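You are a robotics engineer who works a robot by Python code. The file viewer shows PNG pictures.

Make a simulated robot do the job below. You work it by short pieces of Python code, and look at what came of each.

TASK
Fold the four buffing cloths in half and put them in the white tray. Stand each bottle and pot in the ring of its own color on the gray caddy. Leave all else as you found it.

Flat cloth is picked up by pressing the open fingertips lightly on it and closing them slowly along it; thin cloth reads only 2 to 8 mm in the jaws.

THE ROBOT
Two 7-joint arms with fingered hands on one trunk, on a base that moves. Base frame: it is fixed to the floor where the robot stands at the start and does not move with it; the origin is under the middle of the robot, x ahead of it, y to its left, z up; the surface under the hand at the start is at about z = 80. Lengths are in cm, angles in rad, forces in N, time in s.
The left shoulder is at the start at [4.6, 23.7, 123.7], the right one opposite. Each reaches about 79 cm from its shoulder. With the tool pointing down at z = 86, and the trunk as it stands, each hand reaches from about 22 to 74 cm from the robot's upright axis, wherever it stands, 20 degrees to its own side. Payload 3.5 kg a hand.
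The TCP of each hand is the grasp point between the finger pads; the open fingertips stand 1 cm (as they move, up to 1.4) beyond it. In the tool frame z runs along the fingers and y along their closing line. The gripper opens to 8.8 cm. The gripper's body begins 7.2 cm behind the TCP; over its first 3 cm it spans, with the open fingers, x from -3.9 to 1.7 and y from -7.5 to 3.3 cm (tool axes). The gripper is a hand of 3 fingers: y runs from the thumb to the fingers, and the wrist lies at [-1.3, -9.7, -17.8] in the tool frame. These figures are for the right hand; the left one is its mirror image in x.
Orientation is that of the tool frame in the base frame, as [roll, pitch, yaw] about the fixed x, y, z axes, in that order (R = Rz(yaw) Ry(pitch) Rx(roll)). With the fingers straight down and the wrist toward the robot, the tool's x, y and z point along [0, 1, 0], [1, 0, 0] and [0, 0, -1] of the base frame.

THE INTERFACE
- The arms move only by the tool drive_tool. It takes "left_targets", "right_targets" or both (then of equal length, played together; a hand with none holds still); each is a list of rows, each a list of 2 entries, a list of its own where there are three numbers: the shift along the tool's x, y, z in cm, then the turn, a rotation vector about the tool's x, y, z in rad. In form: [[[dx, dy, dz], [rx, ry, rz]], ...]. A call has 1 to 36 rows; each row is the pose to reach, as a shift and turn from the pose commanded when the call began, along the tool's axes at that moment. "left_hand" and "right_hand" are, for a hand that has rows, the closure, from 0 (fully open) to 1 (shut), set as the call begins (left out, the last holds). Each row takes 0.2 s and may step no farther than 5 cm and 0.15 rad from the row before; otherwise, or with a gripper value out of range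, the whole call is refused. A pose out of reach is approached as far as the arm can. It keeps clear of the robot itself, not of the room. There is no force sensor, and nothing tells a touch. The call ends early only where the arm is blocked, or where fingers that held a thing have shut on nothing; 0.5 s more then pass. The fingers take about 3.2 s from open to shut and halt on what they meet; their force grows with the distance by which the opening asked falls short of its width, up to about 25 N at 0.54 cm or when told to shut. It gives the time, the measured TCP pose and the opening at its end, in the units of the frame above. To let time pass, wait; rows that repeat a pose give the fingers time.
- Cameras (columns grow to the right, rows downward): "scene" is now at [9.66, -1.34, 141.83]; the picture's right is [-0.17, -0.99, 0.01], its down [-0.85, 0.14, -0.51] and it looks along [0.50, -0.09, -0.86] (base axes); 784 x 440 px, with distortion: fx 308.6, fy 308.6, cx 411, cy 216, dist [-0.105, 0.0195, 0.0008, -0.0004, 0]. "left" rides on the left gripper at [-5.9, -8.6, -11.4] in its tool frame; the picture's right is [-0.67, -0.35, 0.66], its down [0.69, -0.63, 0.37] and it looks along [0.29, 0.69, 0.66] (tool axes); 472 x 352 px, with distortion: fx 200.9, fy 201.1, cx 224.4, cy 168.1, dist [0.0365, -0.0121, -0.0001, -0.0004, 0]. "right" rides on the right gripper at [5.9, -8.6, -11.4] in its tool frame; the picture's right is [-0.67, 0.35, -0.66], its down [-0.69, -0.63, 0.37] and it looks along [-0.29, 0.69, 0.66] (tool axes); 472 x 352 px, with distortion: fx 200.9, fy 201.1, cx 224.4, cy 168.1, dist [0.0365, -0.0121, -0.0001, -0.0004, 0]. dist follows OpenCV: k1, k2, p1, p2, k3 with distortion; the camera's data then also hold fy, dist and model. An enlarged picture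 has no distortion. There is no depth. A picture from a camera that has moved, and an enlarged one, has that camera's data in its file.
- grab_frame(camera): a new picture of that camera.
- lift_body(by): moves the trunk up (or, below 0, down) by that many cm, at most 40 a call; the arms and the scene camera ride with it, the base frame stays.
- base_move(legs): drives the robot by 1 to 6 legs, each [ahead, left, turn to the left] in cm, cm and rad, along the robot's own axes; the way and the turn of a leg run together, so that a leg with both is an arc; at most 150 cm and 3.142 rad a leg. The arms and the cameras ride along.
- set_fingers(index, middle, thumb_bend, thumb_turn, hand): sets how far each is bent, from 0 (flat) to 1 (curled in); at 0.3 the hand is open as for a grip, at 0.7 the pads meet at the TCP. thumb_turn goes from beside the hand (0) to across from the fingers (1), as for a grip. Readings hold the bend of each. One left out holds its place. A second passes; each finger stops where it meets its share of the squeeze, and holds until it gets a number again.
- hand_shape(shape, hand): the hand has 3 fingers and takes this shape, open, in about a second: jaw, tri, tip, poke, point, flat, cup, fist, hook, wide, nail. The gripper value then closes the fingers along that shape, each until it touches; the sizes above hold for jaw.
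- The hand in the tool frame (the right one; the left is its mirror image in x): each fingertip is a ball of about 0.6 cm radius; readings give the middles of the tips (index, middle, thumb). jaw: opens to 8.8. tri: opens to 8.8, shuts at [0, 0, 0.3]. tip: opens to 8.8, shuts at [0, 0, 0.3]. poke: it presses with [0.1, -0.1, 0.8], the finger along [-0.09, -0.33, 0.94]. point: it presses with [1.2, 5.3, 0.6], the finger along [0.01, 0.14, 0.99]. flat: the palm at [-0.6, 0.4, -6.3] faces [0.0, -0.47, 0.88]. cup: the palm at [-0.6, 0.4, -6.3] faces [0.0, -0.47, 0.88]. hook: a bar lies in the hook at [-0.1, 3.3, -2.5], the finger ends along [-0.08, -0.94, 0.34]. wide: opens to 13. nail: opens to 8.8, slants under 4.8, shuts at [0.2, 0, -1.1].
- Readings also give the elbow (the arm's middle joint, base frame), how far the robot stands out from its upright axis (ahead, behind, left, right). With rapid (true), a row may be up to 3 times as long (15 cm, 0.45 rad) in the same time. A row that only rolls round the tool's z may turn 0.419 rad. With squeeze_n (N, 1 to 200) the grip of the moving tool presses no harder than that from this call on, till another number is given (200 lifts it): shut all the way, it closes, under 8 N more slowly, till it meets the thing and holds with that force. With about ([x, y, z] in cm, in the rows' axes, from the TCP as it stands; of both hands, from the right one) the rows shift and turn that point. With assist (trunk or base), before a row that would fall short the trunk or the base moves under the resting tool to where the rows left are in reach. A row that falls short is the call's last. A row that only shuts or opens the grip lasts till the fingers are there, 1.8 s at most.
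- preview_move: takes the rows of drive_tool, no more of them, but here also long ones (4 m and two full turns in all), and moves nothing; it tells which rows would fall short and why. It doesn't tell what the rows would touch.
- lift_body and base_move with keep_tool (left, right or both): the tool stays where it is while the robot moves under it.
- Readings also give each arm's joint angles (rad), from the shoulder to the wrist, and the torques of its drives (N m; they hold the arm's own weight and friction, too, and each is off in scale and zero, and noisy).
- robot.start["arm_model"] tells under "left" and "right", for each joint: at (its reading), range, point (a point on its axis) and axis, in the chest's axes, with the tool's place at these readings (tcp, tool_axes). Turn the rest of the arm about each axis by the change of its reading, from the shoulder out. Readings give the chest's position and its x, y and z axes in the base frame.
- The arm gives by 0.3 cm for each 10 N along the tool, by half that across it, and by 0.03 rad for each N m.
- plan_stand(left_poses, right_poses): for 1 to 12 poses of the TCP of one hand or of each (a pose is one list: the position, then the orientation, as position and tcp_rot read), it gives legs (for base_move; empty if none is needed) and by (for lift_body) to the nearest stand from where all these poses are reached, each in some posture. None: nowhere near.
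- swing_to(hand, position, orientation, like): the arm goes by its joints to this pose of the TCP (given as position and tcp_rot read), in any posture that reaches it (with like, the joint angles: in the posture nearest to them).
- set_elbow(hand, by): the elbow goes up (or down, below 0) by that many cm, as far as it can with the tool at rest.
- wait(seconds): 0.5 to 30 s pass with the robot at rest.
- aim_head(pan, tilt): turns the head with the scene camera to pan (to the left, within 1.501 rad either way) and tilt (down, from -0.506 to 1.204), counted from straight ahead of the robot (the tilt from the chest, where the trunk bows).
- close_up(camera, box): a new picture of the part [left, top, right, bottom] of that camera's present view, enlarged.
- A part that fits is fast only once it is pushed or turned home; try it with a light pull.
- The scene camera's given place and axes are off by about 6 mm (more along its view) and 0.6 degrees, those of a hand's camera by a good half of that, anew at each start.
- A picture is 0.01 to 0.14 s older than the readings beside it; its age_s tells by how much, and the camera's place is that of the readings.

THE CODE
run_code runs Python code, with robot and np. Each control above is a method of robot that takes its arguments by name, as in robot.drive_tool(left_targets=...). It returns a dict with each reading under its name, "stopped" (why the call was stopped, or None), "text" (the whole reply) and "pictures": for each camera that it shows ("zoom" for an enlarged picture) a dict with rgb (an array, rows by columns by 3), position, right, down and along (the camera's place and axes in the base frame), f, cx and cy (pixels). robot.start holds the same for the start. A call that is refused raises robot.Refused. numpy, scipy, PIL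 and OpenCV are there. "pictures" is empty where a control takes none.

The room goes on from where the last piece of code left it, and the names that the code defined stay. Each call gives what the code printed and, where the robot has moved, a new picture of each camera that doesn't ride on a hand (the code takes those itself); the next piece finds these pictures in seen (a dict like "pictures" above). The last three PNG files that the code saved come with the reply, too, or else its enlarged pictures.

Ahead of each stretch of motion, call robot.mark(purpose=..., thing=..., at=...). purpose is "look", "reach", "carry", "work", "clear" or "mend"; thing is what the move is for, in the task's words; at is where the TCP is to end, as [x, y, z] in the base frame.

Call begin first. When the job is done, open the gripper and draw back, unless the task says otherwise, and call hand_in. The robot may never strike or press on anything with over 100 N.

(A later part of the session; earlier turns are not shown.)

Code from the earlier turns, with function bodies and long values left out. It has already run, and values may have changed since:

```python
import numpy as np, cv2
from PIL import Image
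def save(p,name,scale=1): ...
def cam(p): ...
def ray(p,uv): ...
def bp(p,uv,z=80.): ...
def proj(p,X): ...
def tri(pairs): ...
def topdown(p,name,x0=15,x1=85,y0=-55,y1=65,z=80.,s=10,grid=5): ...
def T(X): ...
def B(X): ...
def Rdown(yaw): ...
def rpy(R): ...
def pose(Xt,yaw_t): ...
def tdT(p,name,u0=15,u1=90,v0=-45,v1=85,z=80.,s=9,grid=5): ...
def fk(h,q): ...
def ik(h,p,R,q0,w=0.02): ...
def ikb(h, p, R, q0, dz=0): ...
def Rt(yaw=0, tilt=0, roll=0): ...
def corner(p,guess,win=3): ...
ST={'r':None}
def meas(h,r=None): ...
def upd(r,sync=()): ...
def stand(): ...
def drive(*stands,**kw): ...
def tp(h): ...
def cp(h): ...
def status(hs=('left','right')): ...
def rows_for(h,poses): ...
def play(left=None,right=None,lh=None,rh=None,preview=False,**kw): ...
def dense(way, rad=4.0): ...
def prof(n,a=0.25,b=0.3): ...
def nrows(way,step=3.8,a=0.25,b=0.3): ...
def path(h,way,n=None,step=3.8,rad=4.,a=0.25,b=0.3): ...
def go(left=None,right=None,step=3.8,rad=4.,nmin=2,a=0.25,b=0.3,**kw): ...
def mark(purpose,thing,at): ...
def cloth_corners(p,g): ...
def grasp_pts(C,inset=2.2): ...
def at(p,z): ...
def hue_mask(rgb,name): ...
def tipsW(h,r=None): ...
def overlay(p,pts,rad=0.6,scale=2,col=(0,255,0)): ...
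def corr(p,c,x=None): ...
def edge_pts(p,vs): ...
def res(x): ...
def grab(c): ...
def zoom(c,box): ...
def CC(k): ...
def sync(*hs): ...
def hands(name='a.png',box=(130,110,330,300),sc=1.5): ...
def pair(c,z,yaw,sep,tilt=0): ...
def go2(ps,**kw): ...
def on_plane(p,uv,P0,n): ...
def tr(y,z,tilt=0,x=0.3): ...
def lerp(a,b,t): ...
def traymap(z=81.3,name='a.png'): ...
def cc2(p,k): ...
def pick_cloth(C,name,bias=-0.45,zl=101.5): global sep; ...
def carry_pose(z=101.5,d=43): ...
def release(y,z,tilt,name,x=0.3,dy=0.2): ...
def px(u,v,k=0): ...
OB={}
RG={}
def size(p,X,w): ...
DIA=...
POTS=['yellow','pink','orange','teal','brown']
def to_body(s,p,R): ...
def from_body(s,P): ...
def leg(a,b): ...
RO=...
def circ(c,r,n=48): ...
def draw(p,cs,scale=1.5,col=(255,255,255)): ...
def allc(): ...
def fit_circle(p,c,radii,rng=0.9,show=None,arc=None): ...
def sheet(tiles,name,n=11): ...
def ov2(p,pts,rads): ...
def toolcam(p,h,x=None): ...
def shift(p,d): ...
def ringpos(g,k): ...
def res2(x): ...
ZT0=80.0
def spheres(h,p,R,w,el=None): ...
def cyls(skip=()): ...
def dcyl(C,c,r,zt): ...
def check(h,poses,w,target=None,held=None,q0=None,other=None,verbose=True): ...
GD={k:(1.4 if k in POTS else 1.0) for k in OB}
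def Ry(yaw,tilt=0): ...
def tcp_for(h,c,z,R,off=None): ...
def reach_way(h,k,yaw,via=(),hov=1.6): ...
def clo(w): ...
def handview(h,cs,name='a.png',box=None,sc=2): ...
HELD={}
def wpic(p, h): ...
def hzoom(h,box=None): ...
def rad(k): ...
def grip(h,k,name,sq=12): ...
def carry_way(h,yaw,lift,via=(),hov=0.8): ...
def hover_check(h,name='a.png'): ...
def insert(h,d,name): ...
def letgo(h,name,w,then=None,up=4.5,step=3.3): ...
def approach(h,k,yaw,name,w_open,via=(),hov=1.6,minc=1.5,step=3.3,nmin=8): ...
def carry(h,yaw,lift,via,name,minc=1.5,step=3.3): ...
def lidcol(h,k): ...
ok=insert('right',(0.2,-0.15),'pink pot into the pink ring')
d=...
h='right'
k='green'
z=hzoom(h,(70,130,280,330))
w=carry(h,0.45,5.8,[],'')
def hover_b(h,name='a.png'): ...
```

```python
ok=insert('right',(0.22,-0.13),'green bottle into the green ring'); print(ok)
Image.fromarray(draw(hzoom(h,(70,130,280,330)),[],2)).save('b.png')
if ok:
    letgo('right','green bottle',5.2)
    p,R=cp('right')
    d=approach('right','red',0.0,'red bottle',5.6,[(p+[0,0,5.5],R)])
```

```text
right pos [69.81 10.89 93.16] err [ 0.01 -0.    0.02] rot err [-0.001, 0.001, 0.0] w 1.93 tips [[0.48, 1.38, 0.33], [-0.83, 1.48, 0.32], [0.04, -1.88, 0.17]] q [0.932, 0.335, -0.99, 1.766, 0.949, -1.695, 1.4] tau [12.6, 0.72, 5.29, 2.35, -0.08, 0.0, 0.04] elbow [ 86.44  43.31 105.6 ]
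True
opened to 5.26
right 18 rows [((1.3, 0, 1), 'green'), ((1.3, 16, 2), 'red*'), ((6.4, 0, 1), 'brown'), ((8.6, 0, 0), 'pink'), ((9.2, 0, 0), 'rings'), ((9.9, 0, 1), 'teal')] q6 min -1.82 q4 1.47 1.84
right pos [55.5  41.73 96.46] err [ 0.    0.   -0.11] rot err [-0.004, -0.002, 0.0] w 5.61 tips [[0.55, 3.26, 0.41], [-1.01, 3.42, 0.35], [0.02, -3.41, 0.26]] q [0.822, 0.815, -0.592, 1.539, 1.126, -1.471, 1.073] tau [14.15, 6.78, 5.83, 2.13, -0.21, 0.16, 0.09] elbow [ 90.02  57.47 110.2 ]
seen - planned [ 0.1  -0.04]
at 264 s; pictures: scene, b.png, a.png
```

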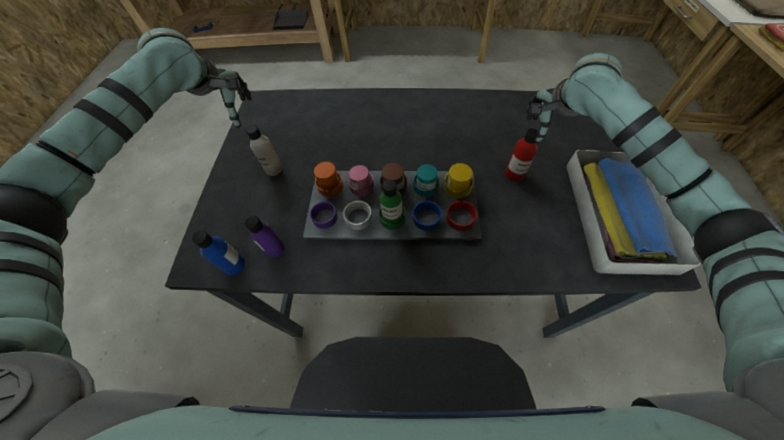

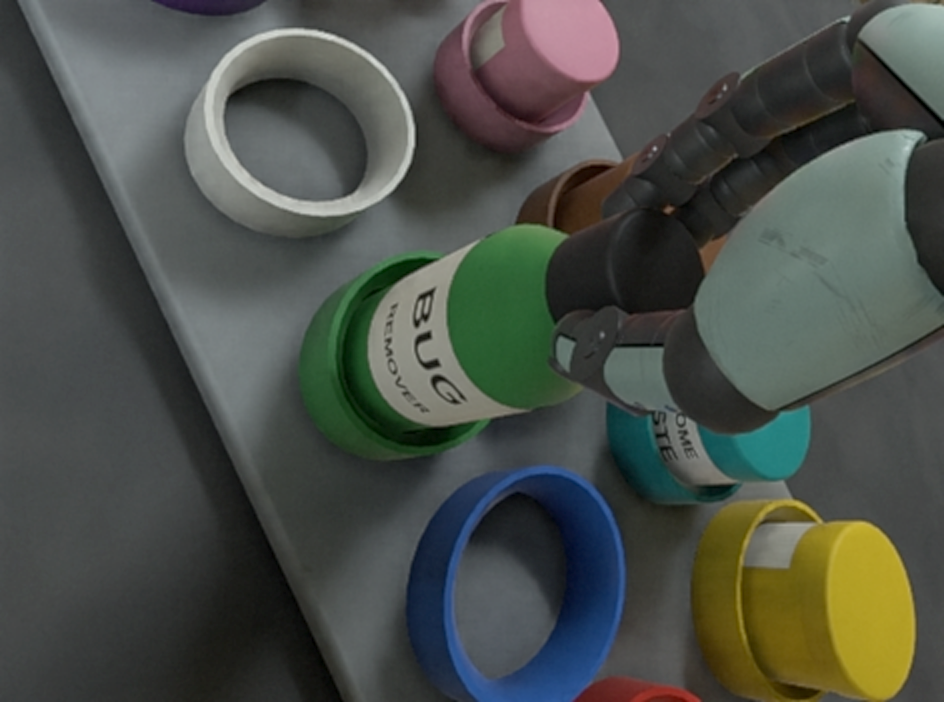

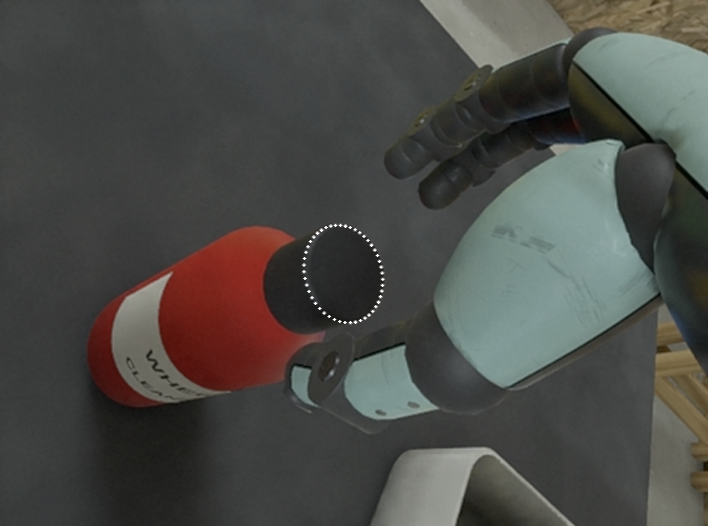

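```python
h='right';k='red'; OB[k][:2]+=d*0.65
grip(h,k,'red bottle',sq=15)
w=carry(h,0.15,5.8,[(68.5,35,5.8,0.08)],'')
H=HELD[h]
if 1.6<ST['r']['right_width']<3 and np.linalg.norm(H['off'][:2])<0.6:
    mark('carry','red bottle to the red ring',w[-1][0]-[0,0,3.3])
    r=go(right=w,step=2.3,rad=3); status([h]); zh,zs,ring=hover_b(h,'b.png')
```

```text
right pos [55.6  41.71 93.84] err [ 0.04  0.01 -0.13] rot err [-0.004, -0.002, 0.0] w 2.2 tips [[0.56, 1.49, 0.25], [-0.96, 1.54, 0.32], [0.03, -1.97, 0.18]] q [0.789, 0.792, -0.606, 1.511, 1.066, -1.407, 1.051] tau [13.58, 7.34, 6.28, 2.69, -0.24, 0.25, 0.09] elbow [ 90.51  57.2  109.1 ]
in hand by camera [-0.02 -0.02 -1.03] by tips y -0.22749999999999992
right 12 rows [((2.2, 11, 0), 'held-rings'), ((3.7, 9, 0), 'held-yellow'), ((7.0, 10, 0), 'held-teal'), ((10.8, 11, 0), 'held-green'), ((11.1, 11, 1), 'yellow'), ((12.9, 11, 0), 'held-brown')] q6 min -1.95 q4 1.48 2.12
right pos [69.47 26.6  98.37] err [-0.05 -0.08 -0.02] rot err [0.0, -0.002, -0.003] w 2.01 tips [[0.58, 1.52, 0.48], [-0.89, 1.55, 0.31], [0.12, -1.78, 0.32]] q [0.826, 0.721, -0.787, 2.112, 1.187, -1.944, 1.667] tau [12.14, 4.12, 6.23, 2.34, -0.47, 0.09, 0.05] elbow [ 89.29  54.97 108.2 ]
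pred centre-ring [-0.05 -0.08] ring seen by hand cam - RG [0.1  0.02]
at 271 s; pictures: scene, a.png, b.png
```

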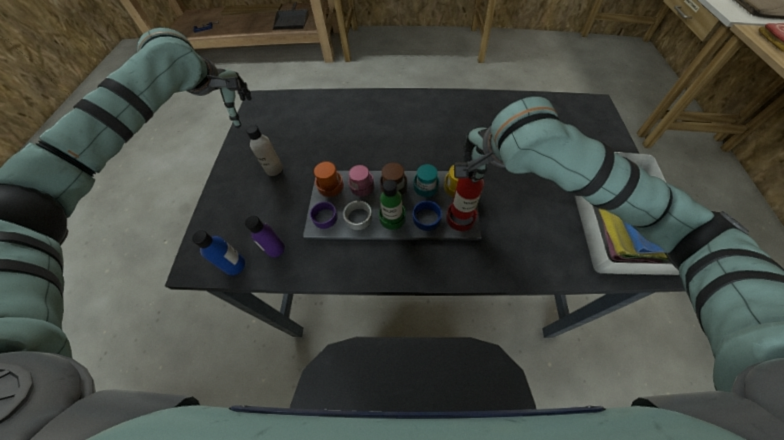

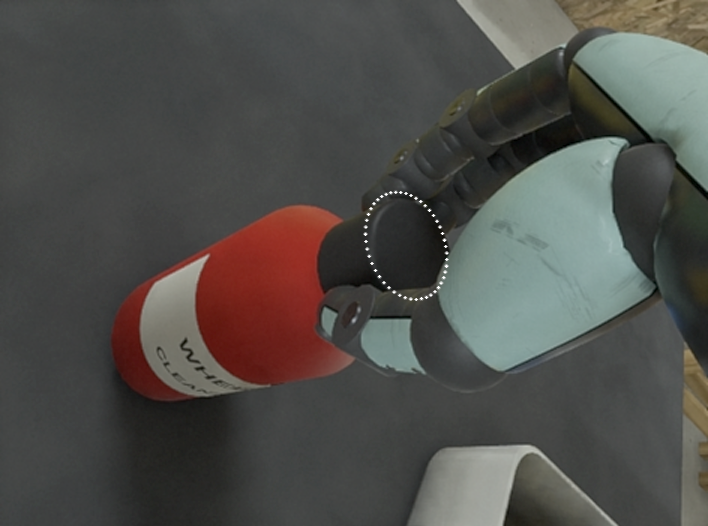

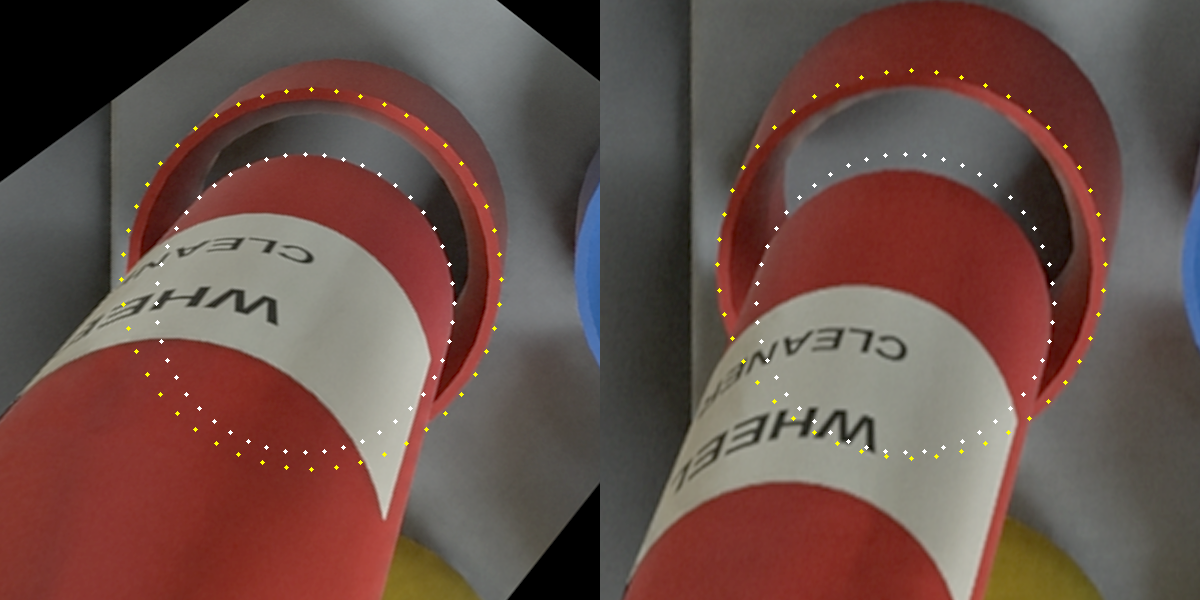

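```python
ok=insert('right',(0.15,0.05),'red bottle into the red ring'); print(ok)
if ok:
    letgo('right','red bottle',5.2)
    p,R=cp('right'); w=[(p+[0,0,5.5],R),(np.array([78,45,101.]),Ry(0))]
    check('right',path('right',w),5.2); go(right=w,step=3.5,rad=3); status(['right'])
    Zw=zoom('scene',[215,105,305,190]); o=fit_circle(Zw,OB['white']-[0,0,.1],[1.35],rng=0.7); print('white by head cam',o-OB['white'])
    Image.fromarray(draw(Zw,[(o,1.35),(at(o,80.2),2.3)],1.5)).save('b.png')
    sync('left'); h='left'; k='white'; R=Ry(0.0); P=tcp_for(h,OB[k],OB[k][2]+1.6,R)
    mark('reach','white bottle',at(OB[k],OB[k][2]-GD[k]))
    go(left=[(P,R)],step=1.6,lh=clo(5.6),nmin=4); status([h]); z=hzoom(h); o=fit_circle(z,OB[k]-[0,0,.1],[rad(k)],rng=0.7); d=(o-OB[k])[:2]; print(d)
    Image.fromarray(draw(z,[(o,rad(k))],1.5)).save('a.png')
```

```text
right pos [69.71 26.63 95.08] err [ 0.09 -0.02  0.09] rot err [0.0, -0.0, -0.0] w 2.02 tips [[0.58, 1.52, 0.48], [-0.89, 1.55, 0.31], [0.12, -1.78, 0.32]] q [0.759, 0.707, -0.824, 2.082, 1.063, -1.85, 1.614] tau [10.74, 4.61, 5.4, 2.14, -0.33, 0.02, 0.06] elbow [ 90.62  55.04 106.6 ]
True
opened to 5.03
right 9 rows [((1.2, 0, 2), 'red'), ((8.7, 0, 1), 'yellow'), ((10.6, 0, 0), 'teal'), ((11.5, 0, 0), 'rings'), ((12.9, 0, 3), 'green'), ((15.1, 0, 0), 'brown')] q6 min -1.97 q4 2.06 2.44
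right pos [ 78.08  45.08 100.99] err [ 0.08  0.08 -0.01] rot err [-0.002, 0.002, 0.004] w 5.04 tips [[0.48, 3.31, 0.29], [-0.85, 3.2, 0.27], [0.0, -3.37, 0.19]] q [0.239, 1.367, -0.267, 2.468, 1.283, -1.574, 1.515] tau [6.48, 9.18, 5.12, 0.82, -0.22, 0.0, 0.11] elbow [105.62  69.   116.8 ]
white by head cam [ 0.04 -0.04 -0.1 ]
left pos [ 54.05 -20.53  96.27] err [-0.04 -0.08  0.02] rot err [-0.0, 0.002, 0.006] w 5.75 tips [[-0.53, 3.42, 0.4], [0.92, 3.24, 0.25], [-0.03, -3.35, 0.33]] q [0.866, 1.0, -0.689, 1.325, 1.292, -1.178, 0.761] tau [8.59, 9.85, 6.44, 3.17, 0.05, 0.05, -0.1] elbow [ 91.76 -29.3  114.3 ]
[ 0.24 -0.12]
at 278 s; pictures: scene, b.png, a.png
```

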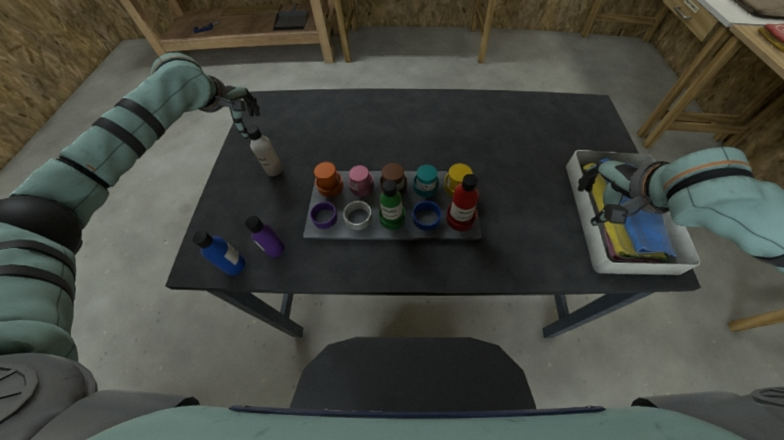

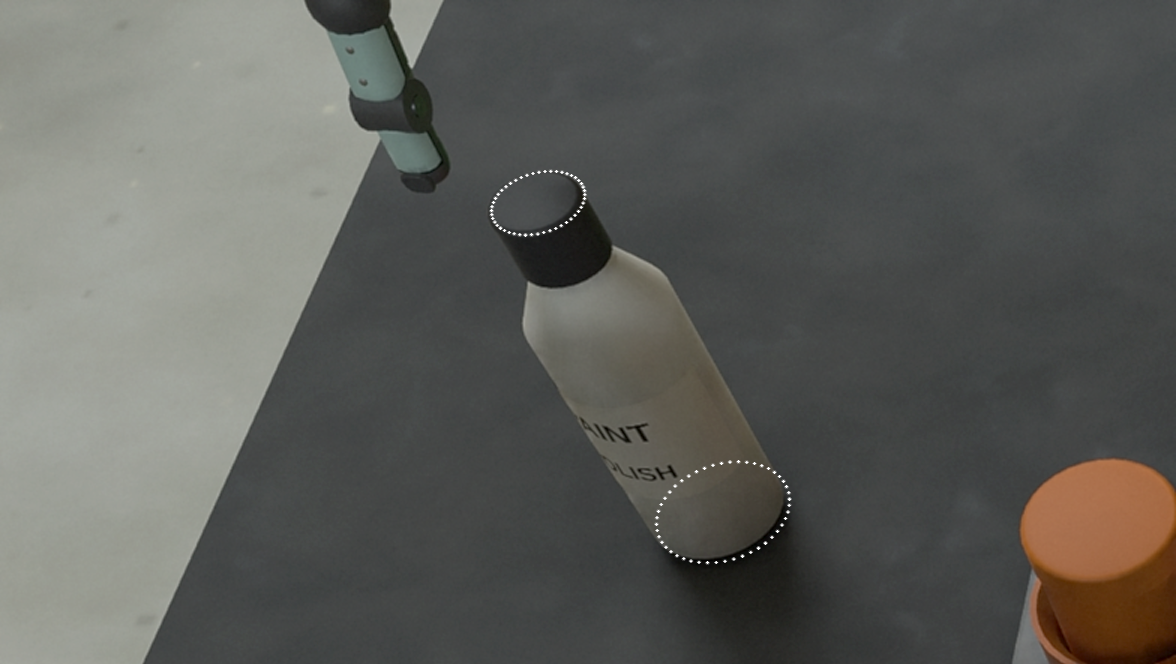

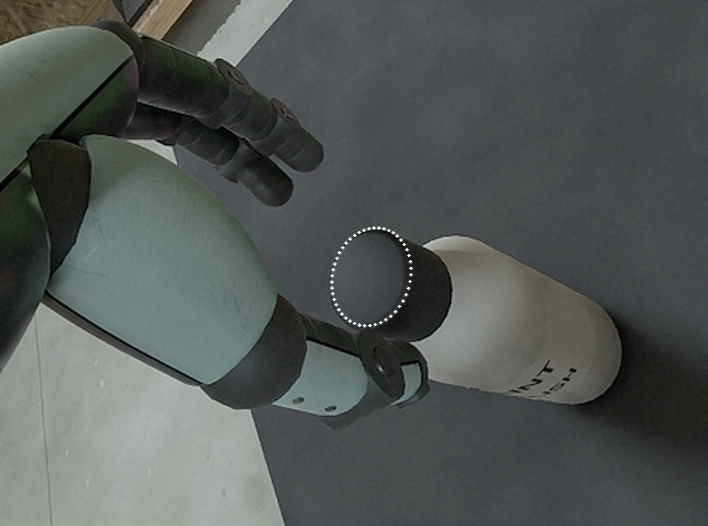

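```python
h='left';k='white'; OB[k][:2]+=d*0.65
grip(h,k,'white bottle',sq=15)
w=carry(h,-0.2,5.8,[(69.3,-9,5.8,-0.12)],'')
H=HELD[h]
if 1.6<ST['r']['left_width']<3 and np.linalg.norm(H['off'][:2])<0.6:
    mark('carry','white bottle to the white ring',w[-1][0]-[0,0,3.3])
    r=go(left=w,step=2.3,rad=3); status([h]); zh,zs,ring=hover_b(h,'b.png')
```

```text
left pos [ 54.24 -20.59  93.65] err [-0.01 -0.06  0.  ] rot err [-0.0, 0.0, 0.007] w 1.89 tips [[-0.55, 1.42, 0.35], [1.0, 1.43, 0.33], [0.03, -1.86, 0.26]] q [0.831, 0.974, -0.698, 1.299, 1.244, -1.119, 0.74] tau [8.65, 10.12, 6.5, 3.38, 0.07, 0.06, -0.13] elbow [ 91.96 -28.93 113.1 ]
in hand by camera [ 0.41 -0.2  -0.9 ] by tips y -0.21750000000000014
left 16 rows [((2.1, 9, 0), 'held-rings'), ((2.8, 15, 0), 'held-green'), ((4.0, 10, 0), 'held-orange'), ((4.3, 13, 0), 'held-pink'), ((5.9, 8, 0), 'held-purple'), ((5.9, 15, 0), 'green')] q6 min -1.75 q4 1.29 2.15
left pos [69.34  3.79 98.08] err [-0.1   0.03 -0.12] rot err [-0.001, 0.006, 0.003] w 1.71 tips [[-0.53, 1.33, 0.38], [0.91, 1.35, 0.36], [0.03, -1.86, 0.26]] q [0.911, 0.862, -0.909, 2.117, 1.175, -1.724, 1.607] tau [7.77, 5.73, 6.88, 3.56, -0.28, -0.09, -0.14] elbow [ 89.49 -25.8  111.9 ]
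pred centre-ring [-0.09  0.03] ring seen by hand cam - RG [0.08 0.04]
at 286 s; pictures: scene, a.png, b.png
```

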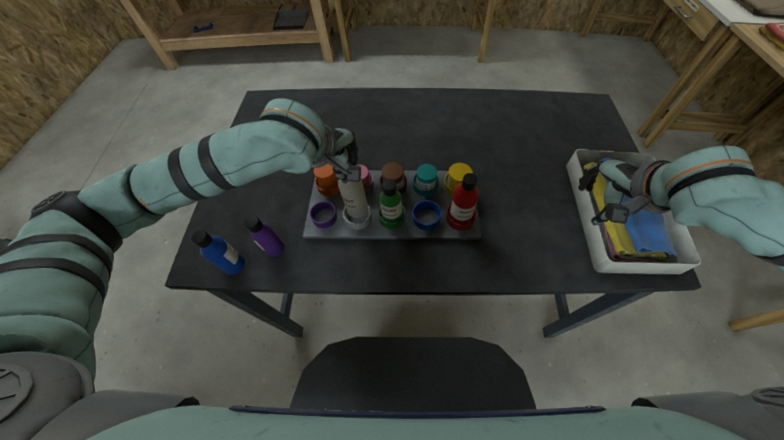

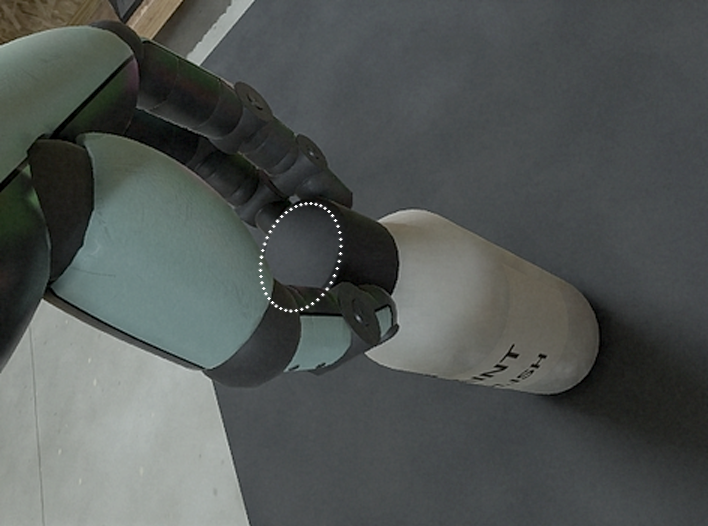

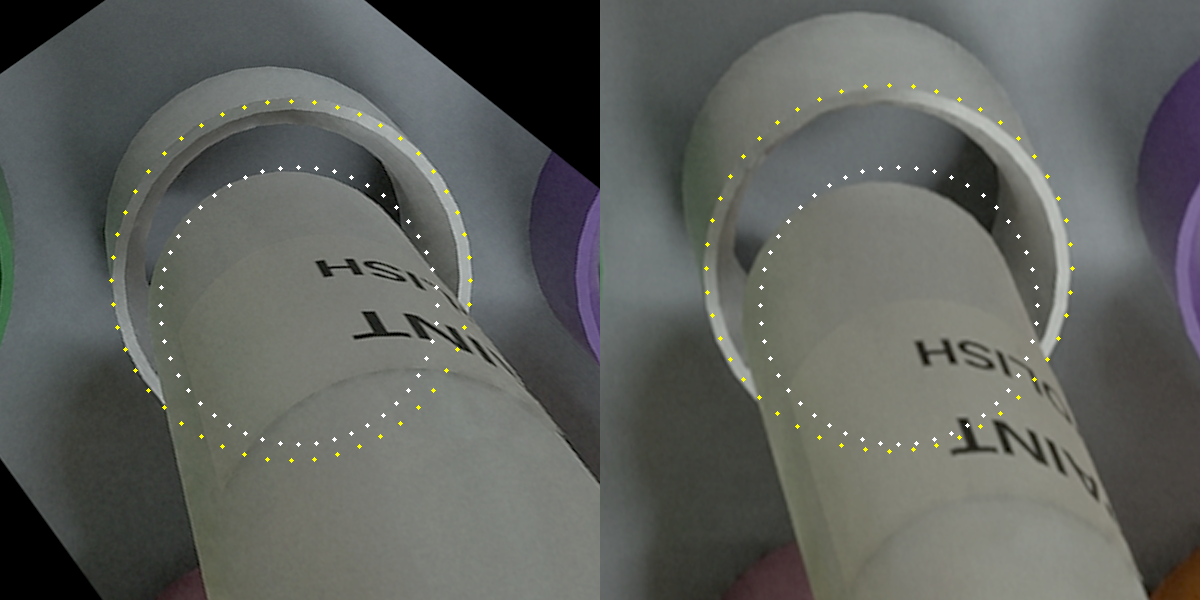

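```python
ok=insert('left',(0.2,-0.3),'white bottle into the white ring'); print(ok)
if ok:
    letgo('left','white bottle',5.2)
    p,R=cp('left')
    d=approach('left','purple',-0.1,'purple bottle',5.6,[(p+[0,0,5.0],R),(np.array([73,-6,99.5]),Ry(-0.15))])
```

```text
left pos [69.54  3.5  94.84] err [-0.    0.01  0.04] rot err [0.002, -0.0, -0.0] w 1.72 tips [[-0.53, 1.33, 0.38], [0.96, 1.39, 0.34], [-0.11, -2.0, 0.28]] q [0.843, 0.846, -0.937, 2.089, 1.065, -1.649, 1.567] tau [7.43, 5.61, 6.94, 3.76, -0.36, -0.06, -0.1] elbow [ 90.56 -25.9  110.2 ]
True
opened to 5.3
left 13 rows [((1.3, 0, 2), 'white'), ((1.3, 11, 2), 'purple*'), ((5.0, 12, 2), 'blue'), ((5.4, 0, 0), 'green'), ((8.5, 0, 1), 'pink'), ((9.4, 0, 0), 'brown')] q6 min -1.73 q4 2.08 2.35
left pos [ 77.08 -14.97  94.1 ] err [ 0.04 -0.08  0.07] rot err [0.002, -0.004, -0.004] w 5.67 tips [[-0.53, 3.35, 0.36], [0.91, 3.42, 0.26], [0.06, -3.51, 0.31]] q [0.333, 1.484, -0.648, 2.316, 0.979, -1.107, 1.354] tau [3.66, 9.64, 5.77, 2.85, -0.13, -0.07, -0.09] elbow [105.78 -37.4  119.5 ]
seen - planned [ 0.22 -0.1 ]
at 293 s; pictures: scene, a.png
```

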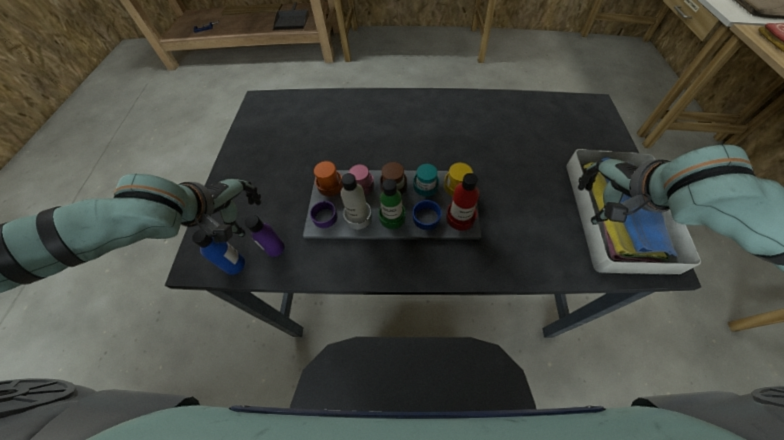

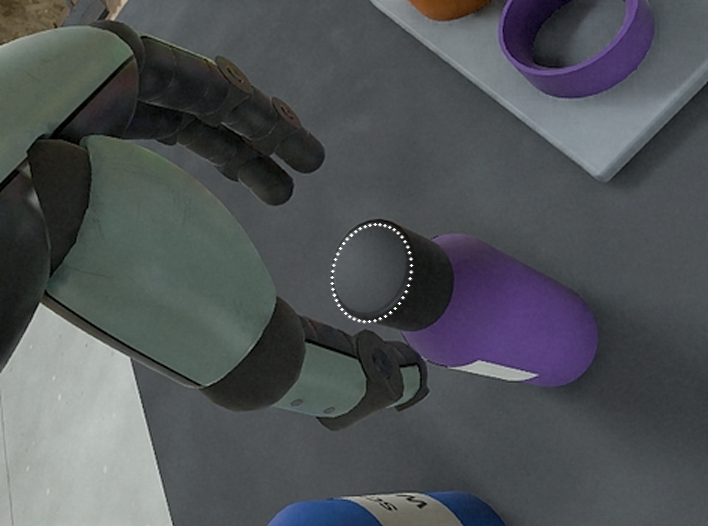

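```python
h='left';k='purple'; OB[k][:2]+=d*0.45
grip(h,k,'purple bottle',sq=15)
def tipoff(h):
    t=np.array(ST['r'][h+'_fingertips']); return [((t[0,0]+t[1,0])/2+t[2,0])/2,((t[0,1]+t[1,1])/2+t[2,1])/2+0.1]
H=HELD[h]; print(H['off'],tipoff(h)); ok=np.linalg.norm(H['off'][:2])<0.7; H['off'][:2]=tipoff(h)
w=carry(h,-0.15,5.8,[],'')
if 1.6<ST['r']['left_width']<3 and ok:
    mark('carry','purple bottle to the purple ring',w[-1][0]-[0,0,3.3])
    r=go(left=w,step=2.3,rad=3); status([h]); zh,zs,ring=hover_b(h,'b.png')
```

```text
left pos [ 77.18 -14.96  91.46] err [ 0.04 -0.03  0.03] rot err [0.002, -0.004, -0.002] w 1.94 tips [[-0.53, 1.48, 0.31], [0.9, 1.4, 0.29], [0.03, -1.82, 0.13]] q [0.297, 1.421, -0.674, 2.276, 0.89, -1.089, 1.346] tau [3.78, 9.79, 6.02, 3.21, -0.23, 0.0, -0.11] elbow [105.92 -37.16 117.4 ]
in hand by camera [ 0.31 -0.08 -0.87] by tips y -0.19000000000000006
[ 0.31 -0.08 -0.87] [np.float64(0.1075), np.float64(-0.09000000000000005)]
left 9 rows [((2.6, 8, 0), 'held-rings'), ((3.2, 8, 0), 'held-white'), ((4.3, 8, 0), 'held-orange'), ((4.7, 0, 0), 'held-blue'), ((5.1, 8, 3), 'white'), ((5.5, 0, 2), 'blue')] q6 min -1.52 q4 2.12 2.34
left pos [69.52 -4.34 96.1 ] err [0.04 0.04 0.09] rot err [-0.003, 0.001, -0.001] w 1.81 tips [[-0.5, 1.46, 0.29], [0.99, 1.37, 0.28], [0.01, -1.87, 0.31]] q [0.735, 1.061, -0.806, 2.14, 1.126, -1.524, 1.436] tau [6.28, 6.5, 6.3, 3.22, -0.24, 0.04, -0.13] elbow [ 94.76 -31.03 112.6 ]
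pred centre-ring [0.04 0.04] ring seen by hand cam - RG [0.06 0.02]
at 299 s; pictures: scene, a.png, b.png
```

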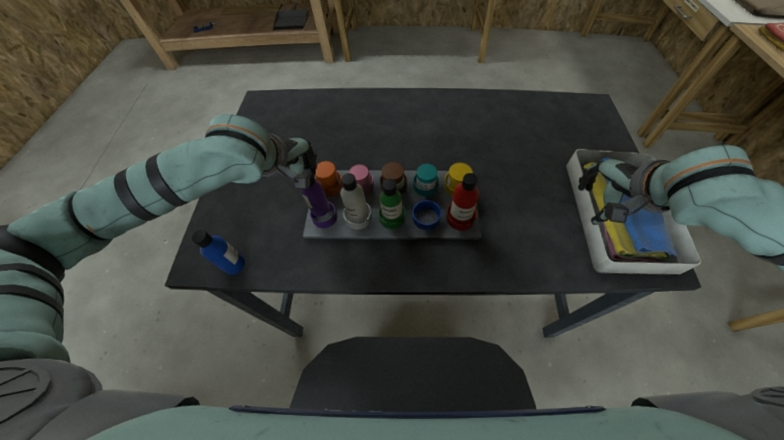

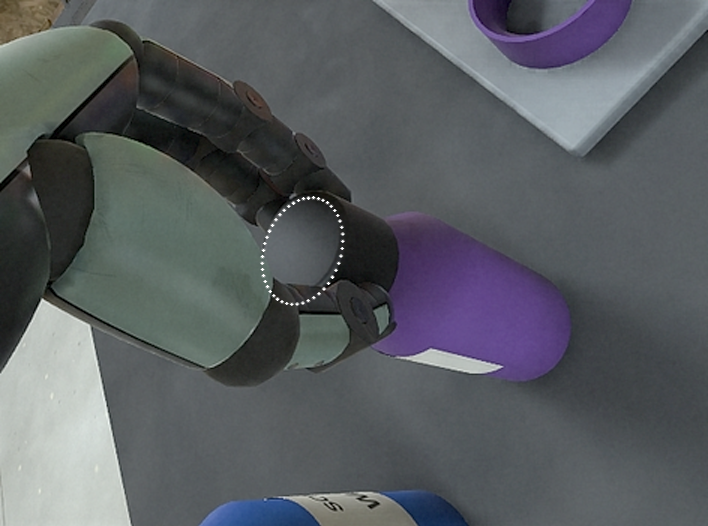

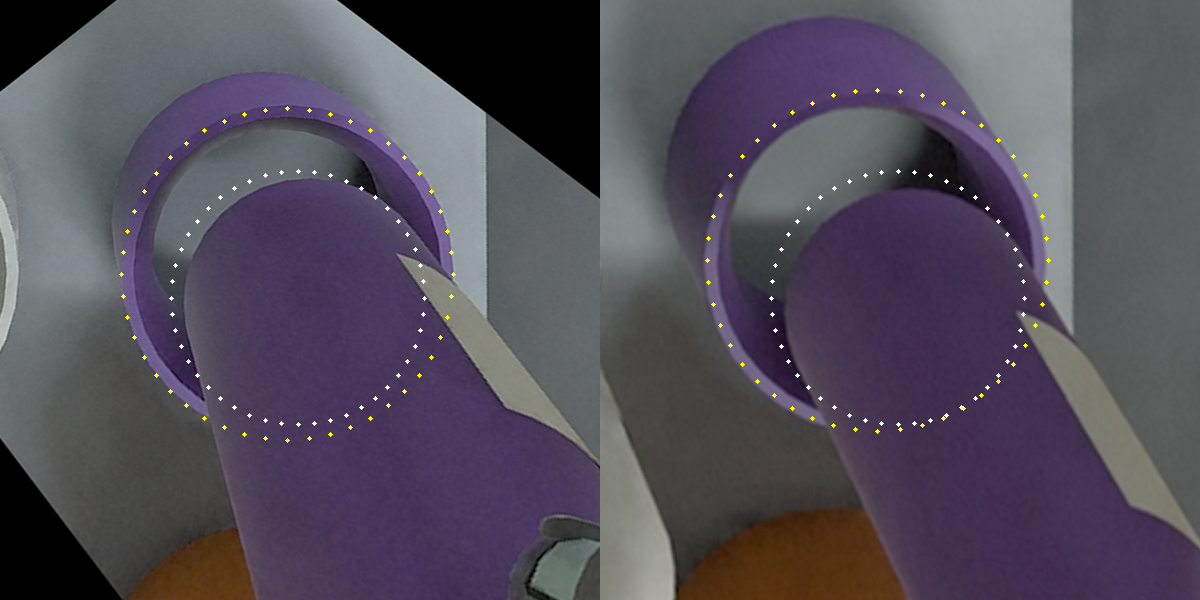

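```python
Zb=zoom('scene',[180,215,260,285]); o=fit_circle(Zb,OB['blue']-[0,0,.1],[1.45],rng=0.6); print(OB['blue'],o-OB['blue'])
Image.fromarray(draw(Zb,[(o,1.45),(at(o,80.25),2.35)],1.2)).save('b.png')
ok=insert('left',(0.12,0.12),'purple bottle into the purple ring'); print(ok)
def rad(k): return DIA[k]/2-0.03 if k in POTS else 1.45
if ok:
    letgo('left','purple bottle',5.2)
    p,R=cp('left')
    d=approach('left','blue',0.0,'blue bottle',5.8,[(p+[0,0,5.5],R)])
```

```text
[ 81.14 -23.3   94.03] [-0.02 -0.16 -0.1 ]
left pos [69.6  -4.25 92.67] err [-0.04 -0.03  0.06] rot err [-0.0, 0.0, -0.0] w 1.8 tips [[-0.5, 1.46, 0.29], [0.99, 1.37, 0.28], [0.09, -1.86, 0.35]] q [0.675, 1.018, -0.836, 2.094, 1.012, -1.456, 1.407] tau [6.12, 6.63, 5.62, 3.44, 0.09, -0.08, -0.08] elbow [ 95.47 -30.62 110.7 ]
True
opened to 5.33
left 14 rows [((1.4, 12, 2), 'blue*'), ((1.5, 0, 2), 'purple'), ((4.4, 0, 0), 'white'), ((5.6, 0, 1), 'orange'), ((8.4, 0, 0), 'pink'), ((8.7, 0, 2), 'rings')] q6 min -1.53 q4 2.09 2.37
left pos [ 81.15 -23.22  95.54] err [ 0.02 -0.07 -0.09] rot err [0.002, -0.009, -0.003] w 5.88 tips [[-0.51, 3.52, 0.33], [0.97, 3.58, 0.3], [-0.03, -3.46, 0.35]] q [0.072, 1.92, -0.6, 2.325, 0.759, -0.635, 1.517] tau [2.86, 10.75, 4.85, 1.39, 0.08, -0.11, -0.13] elbow [109.57 -36.82 131.5 ]
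seen - planned [ 0.08 -0.18]
at 305 s; pictures: scene, b.png, a.png
```

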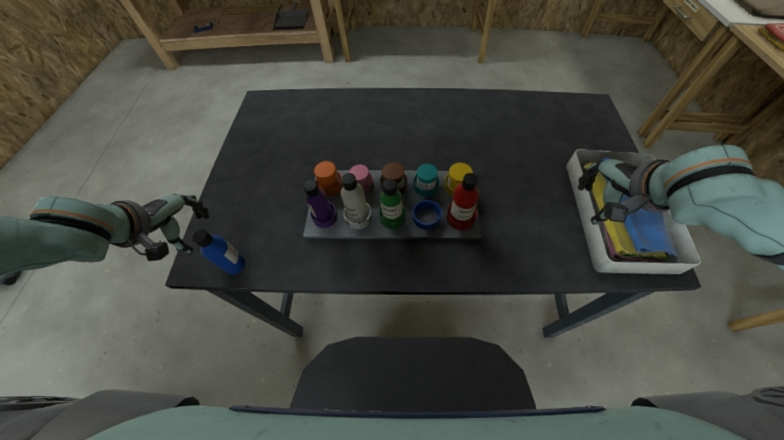

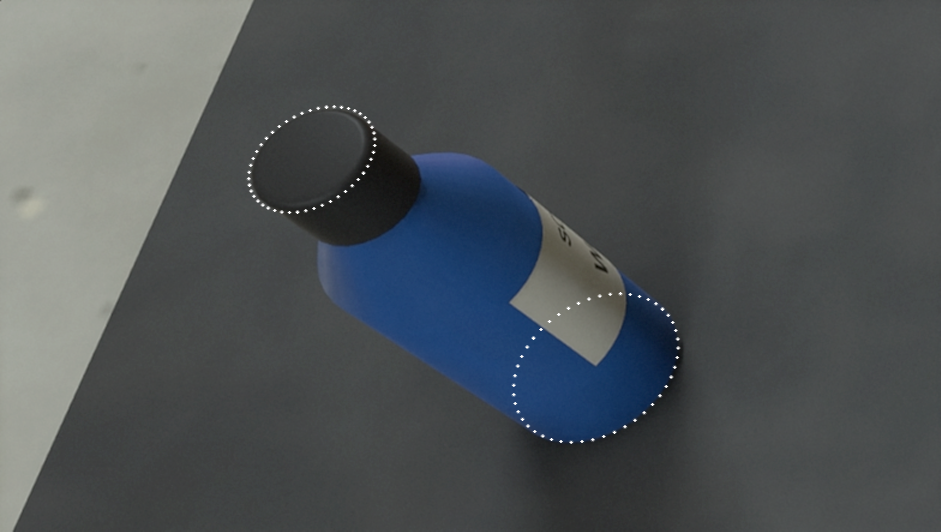

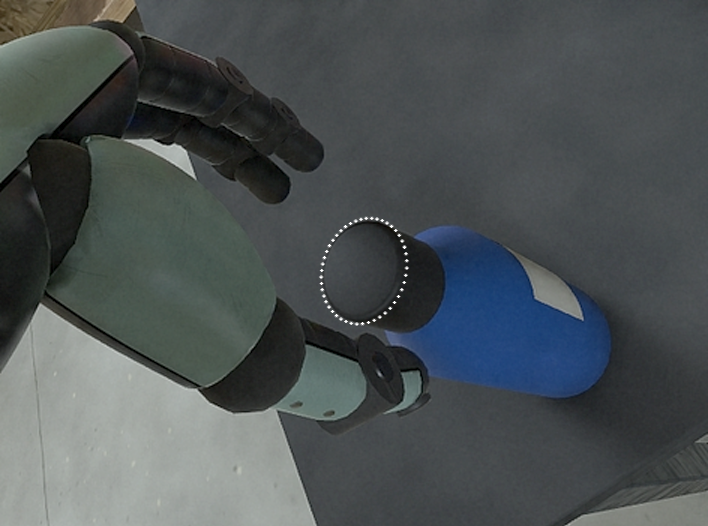

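```python
h='left';k='blue'; OB[k][:2]+=[0.04,-0.16]
grip(h,k,'blue bottle',sq=15)
H=HELD[h]; print(H['off'],tipoff(h)); ok=np.linalg.norm(H['off'][:2])<0.7; H['off'][:2]=(np.array(tipoff(h))+H['off'][:2])/2
w=carry(h,-0.35,5.0,[(79,5,5.8,-0.25),(78,18.5,5.8,-0.35)],'')
pv=go(left=w,step=2.6,rad=4,preview=True)
if 1.6<ST['r']['left_width']<3 and ok and 'every row is in reach' in pv['text']:
    mark('carry','blue bottle to the blue ring',w[-1][0]-[0,0,3.3])
    r=go(left=w,step=2.6,rad=4); status([h]); zh,zs,ring=hover_b(h,'b.png')
```

```text
left pos [ 81.15 -23.4   92.88] err [-0.02 -0.09 -0.15] rot err [0.004, -0.009, -0.003] w 1.87 tips [[-0.44, 1.35, 0.4], [0.93, 1.39, 0.29], [-0.01, -1.9, 0.29]] q [0.054, 1.813, -0.621, 2.283, 0.705, -0.674, 1.497] tau [2.74, 11.34, 5.32, 1.83, 0.01, -0.07, -0.14] elbow [109.7  -37.62 128.3 ]
in hand by camera [-0.2   0.03 -1.05] by tips y -0.2649999999999999
[-0.2   0.03 -1.05] [np.float64(0.11750000000000001), np.float64(-0.1649999999999999)]
left 23 rows [((np.float64(-0.18314271223351664), 9, 0), 'REACH'), ((2.2, 22, 0), 'held-rings'), ((2.9, 22, 0), 'held-red'), ((3.1, 20, 0), 'held-green'), ((4.2, 22, 0), 'held-teal'), ((4.9, 11, 0), 'held-white')] q6 min -2.57 q4 1.81 2.48
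every row is in reach
left fingertips at the last pose, as now bent (base frame): [[71.1, -0.1, 97.1], [70.3, -1.2, 97.1], [73.5, -2.4, 97.1]]
left pos [69.5  18.85 97.37] err [ 0.04 -0.05 -0.06] rot err [0.0, 0.0, 0.001] w 1.71 tips [[-0.5, 1.42, 0.38], [0.84, 1.41, 0.44], [0.17, -1.95, 0.28]] q [0.843, 0.244, -0.766, 1.843, 0.998, -1.997, 1.428] tau [8.07, 0.72, 5.03, 5.18, -0.22, -0.06, -0.12] elbow [ 88.39  -9.87 103.3 ]
pred centre-ring [ 0.04 -0.05] ring seen by hand cam - RG [ 0.14 -0.06]
at 315 s; pictures: scene, a.png, b.png
```

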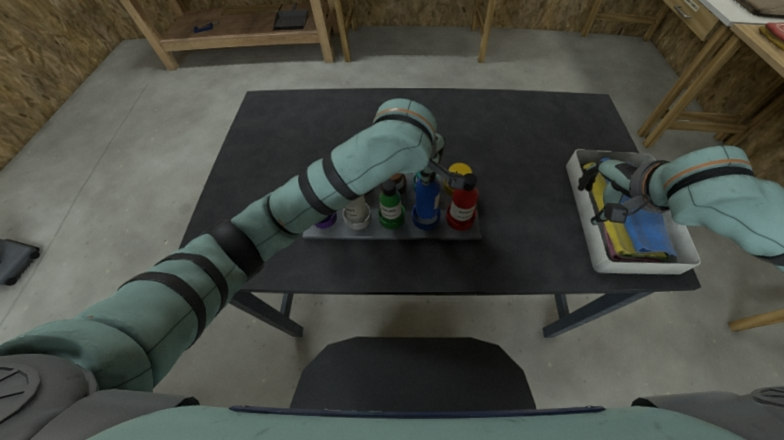

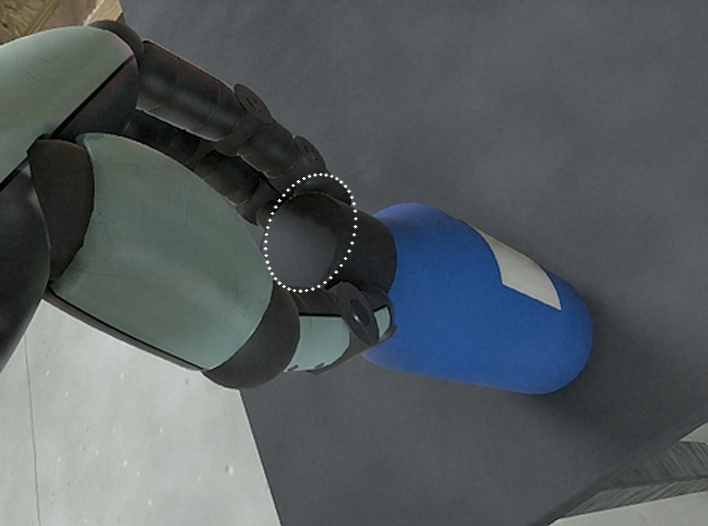

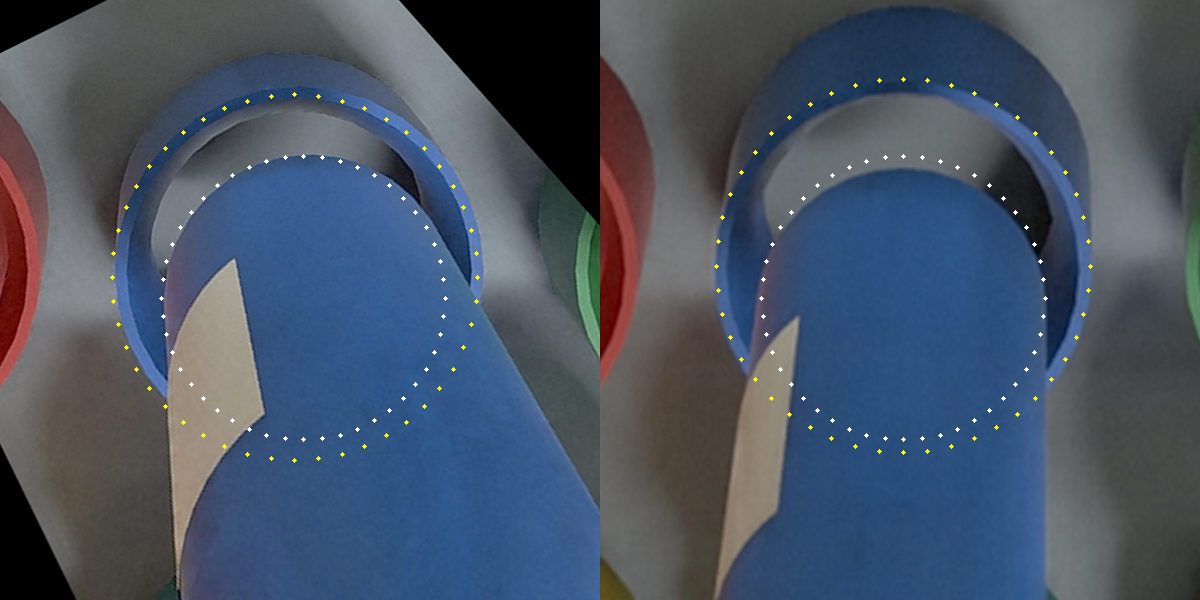

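```python
ok=insert('left',(0.08,0.05),'blue bottle into the blue ring'); print(ok)
if ok:
    letgo('left','blue bottle',5.4)
    p,R=cp('left'); sync('right')
    wl=[(p+[0,0,6.5],R),(np.array([78,5,102.]),Ry(-0.3)),(np.array([80,-14,101.]),Ry(-0.2))]
    check('left',path('left',wl,rad=3),7)
    mark('clear','blue bottle',wl[-1][0])
    n=nrows([cp('left')]+wl,3.3)
    play(left=path('left',wl,n,rad=3),right=[cp('right')]*n,lh=0,rh=0); status()
    save(zoom('scene',[290,150,495,255]),'a.png',1.8); save(zoom('scene',[555,140,715,285]),'b.png',1.5)
```

```text
left pos [69.48 18.91 94.1 ] err [-0.1   0.01  0.07] rot err [0.0, 0.0, 0.002] w 1.64 tips [[-0.5, 1.42, 0.38], [0.97, 1.45, 0.28], [-0.02, -1.91, 0.4]] q [0.801, 0.255, -0.817, 1.801, 0.902, -1.873, 1.381] tau [7.69, 0.41, 4.81, 5.17, -0.11, -0.03, -0.16] elbow [ 89.38 -10.42 102.4 ]
True
opened to 5.5
left 15 rows [((np.float64(-0.1204735313849998), 11, 0), 'REACH'), ((2.0, 0, 11), 'blue'), ((4.2, 0, 0), 'red'), ((5.4, 0, 2), 'green'), ((5.9, 7, 1), 'white'), ((7.4, 0, 1), 'teal')] q6 min -2.83 q4 1.79 2.48
left pos [ 79.92 -14.01 101.01] err [-0.08 -0.01  0.01] rot err [0.003, -0.004, -0.002] w 8.3 tips [[-0.54, 4.88, 0.25], [0.94, 4.98, 0.35], [0.02, -5.08, 0.06]] q [0.08, 0.777, 0.168, 2.457, 1.518, -2.051, 1.049] tau [3.04, 8.1, 3.59, 3.74, 0.05, 0.0, -0.1] elbow [108.75 -29.35 101.8 ]
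right pos [ 78.01  45.05 100.97] err [-0.01 -0.09  0.01] rot err [0.002, 0.0, 0.0] w 8.7 tips [[0.49, 4.54, 0.32], [-0.89, 5.01, 0.29], [0.0, -5.05, 0.02]] q [0.25, 1.361, -0.274, 2.464, 1.286, -1.581, 1.515] tau [6.06, 9.21, 5.28, 0.85, -0.31, 0.06, 0.05] elbow [105.43  68.94 116.6 ]
at 323 s; pictures: scene, a.png, b.png
```

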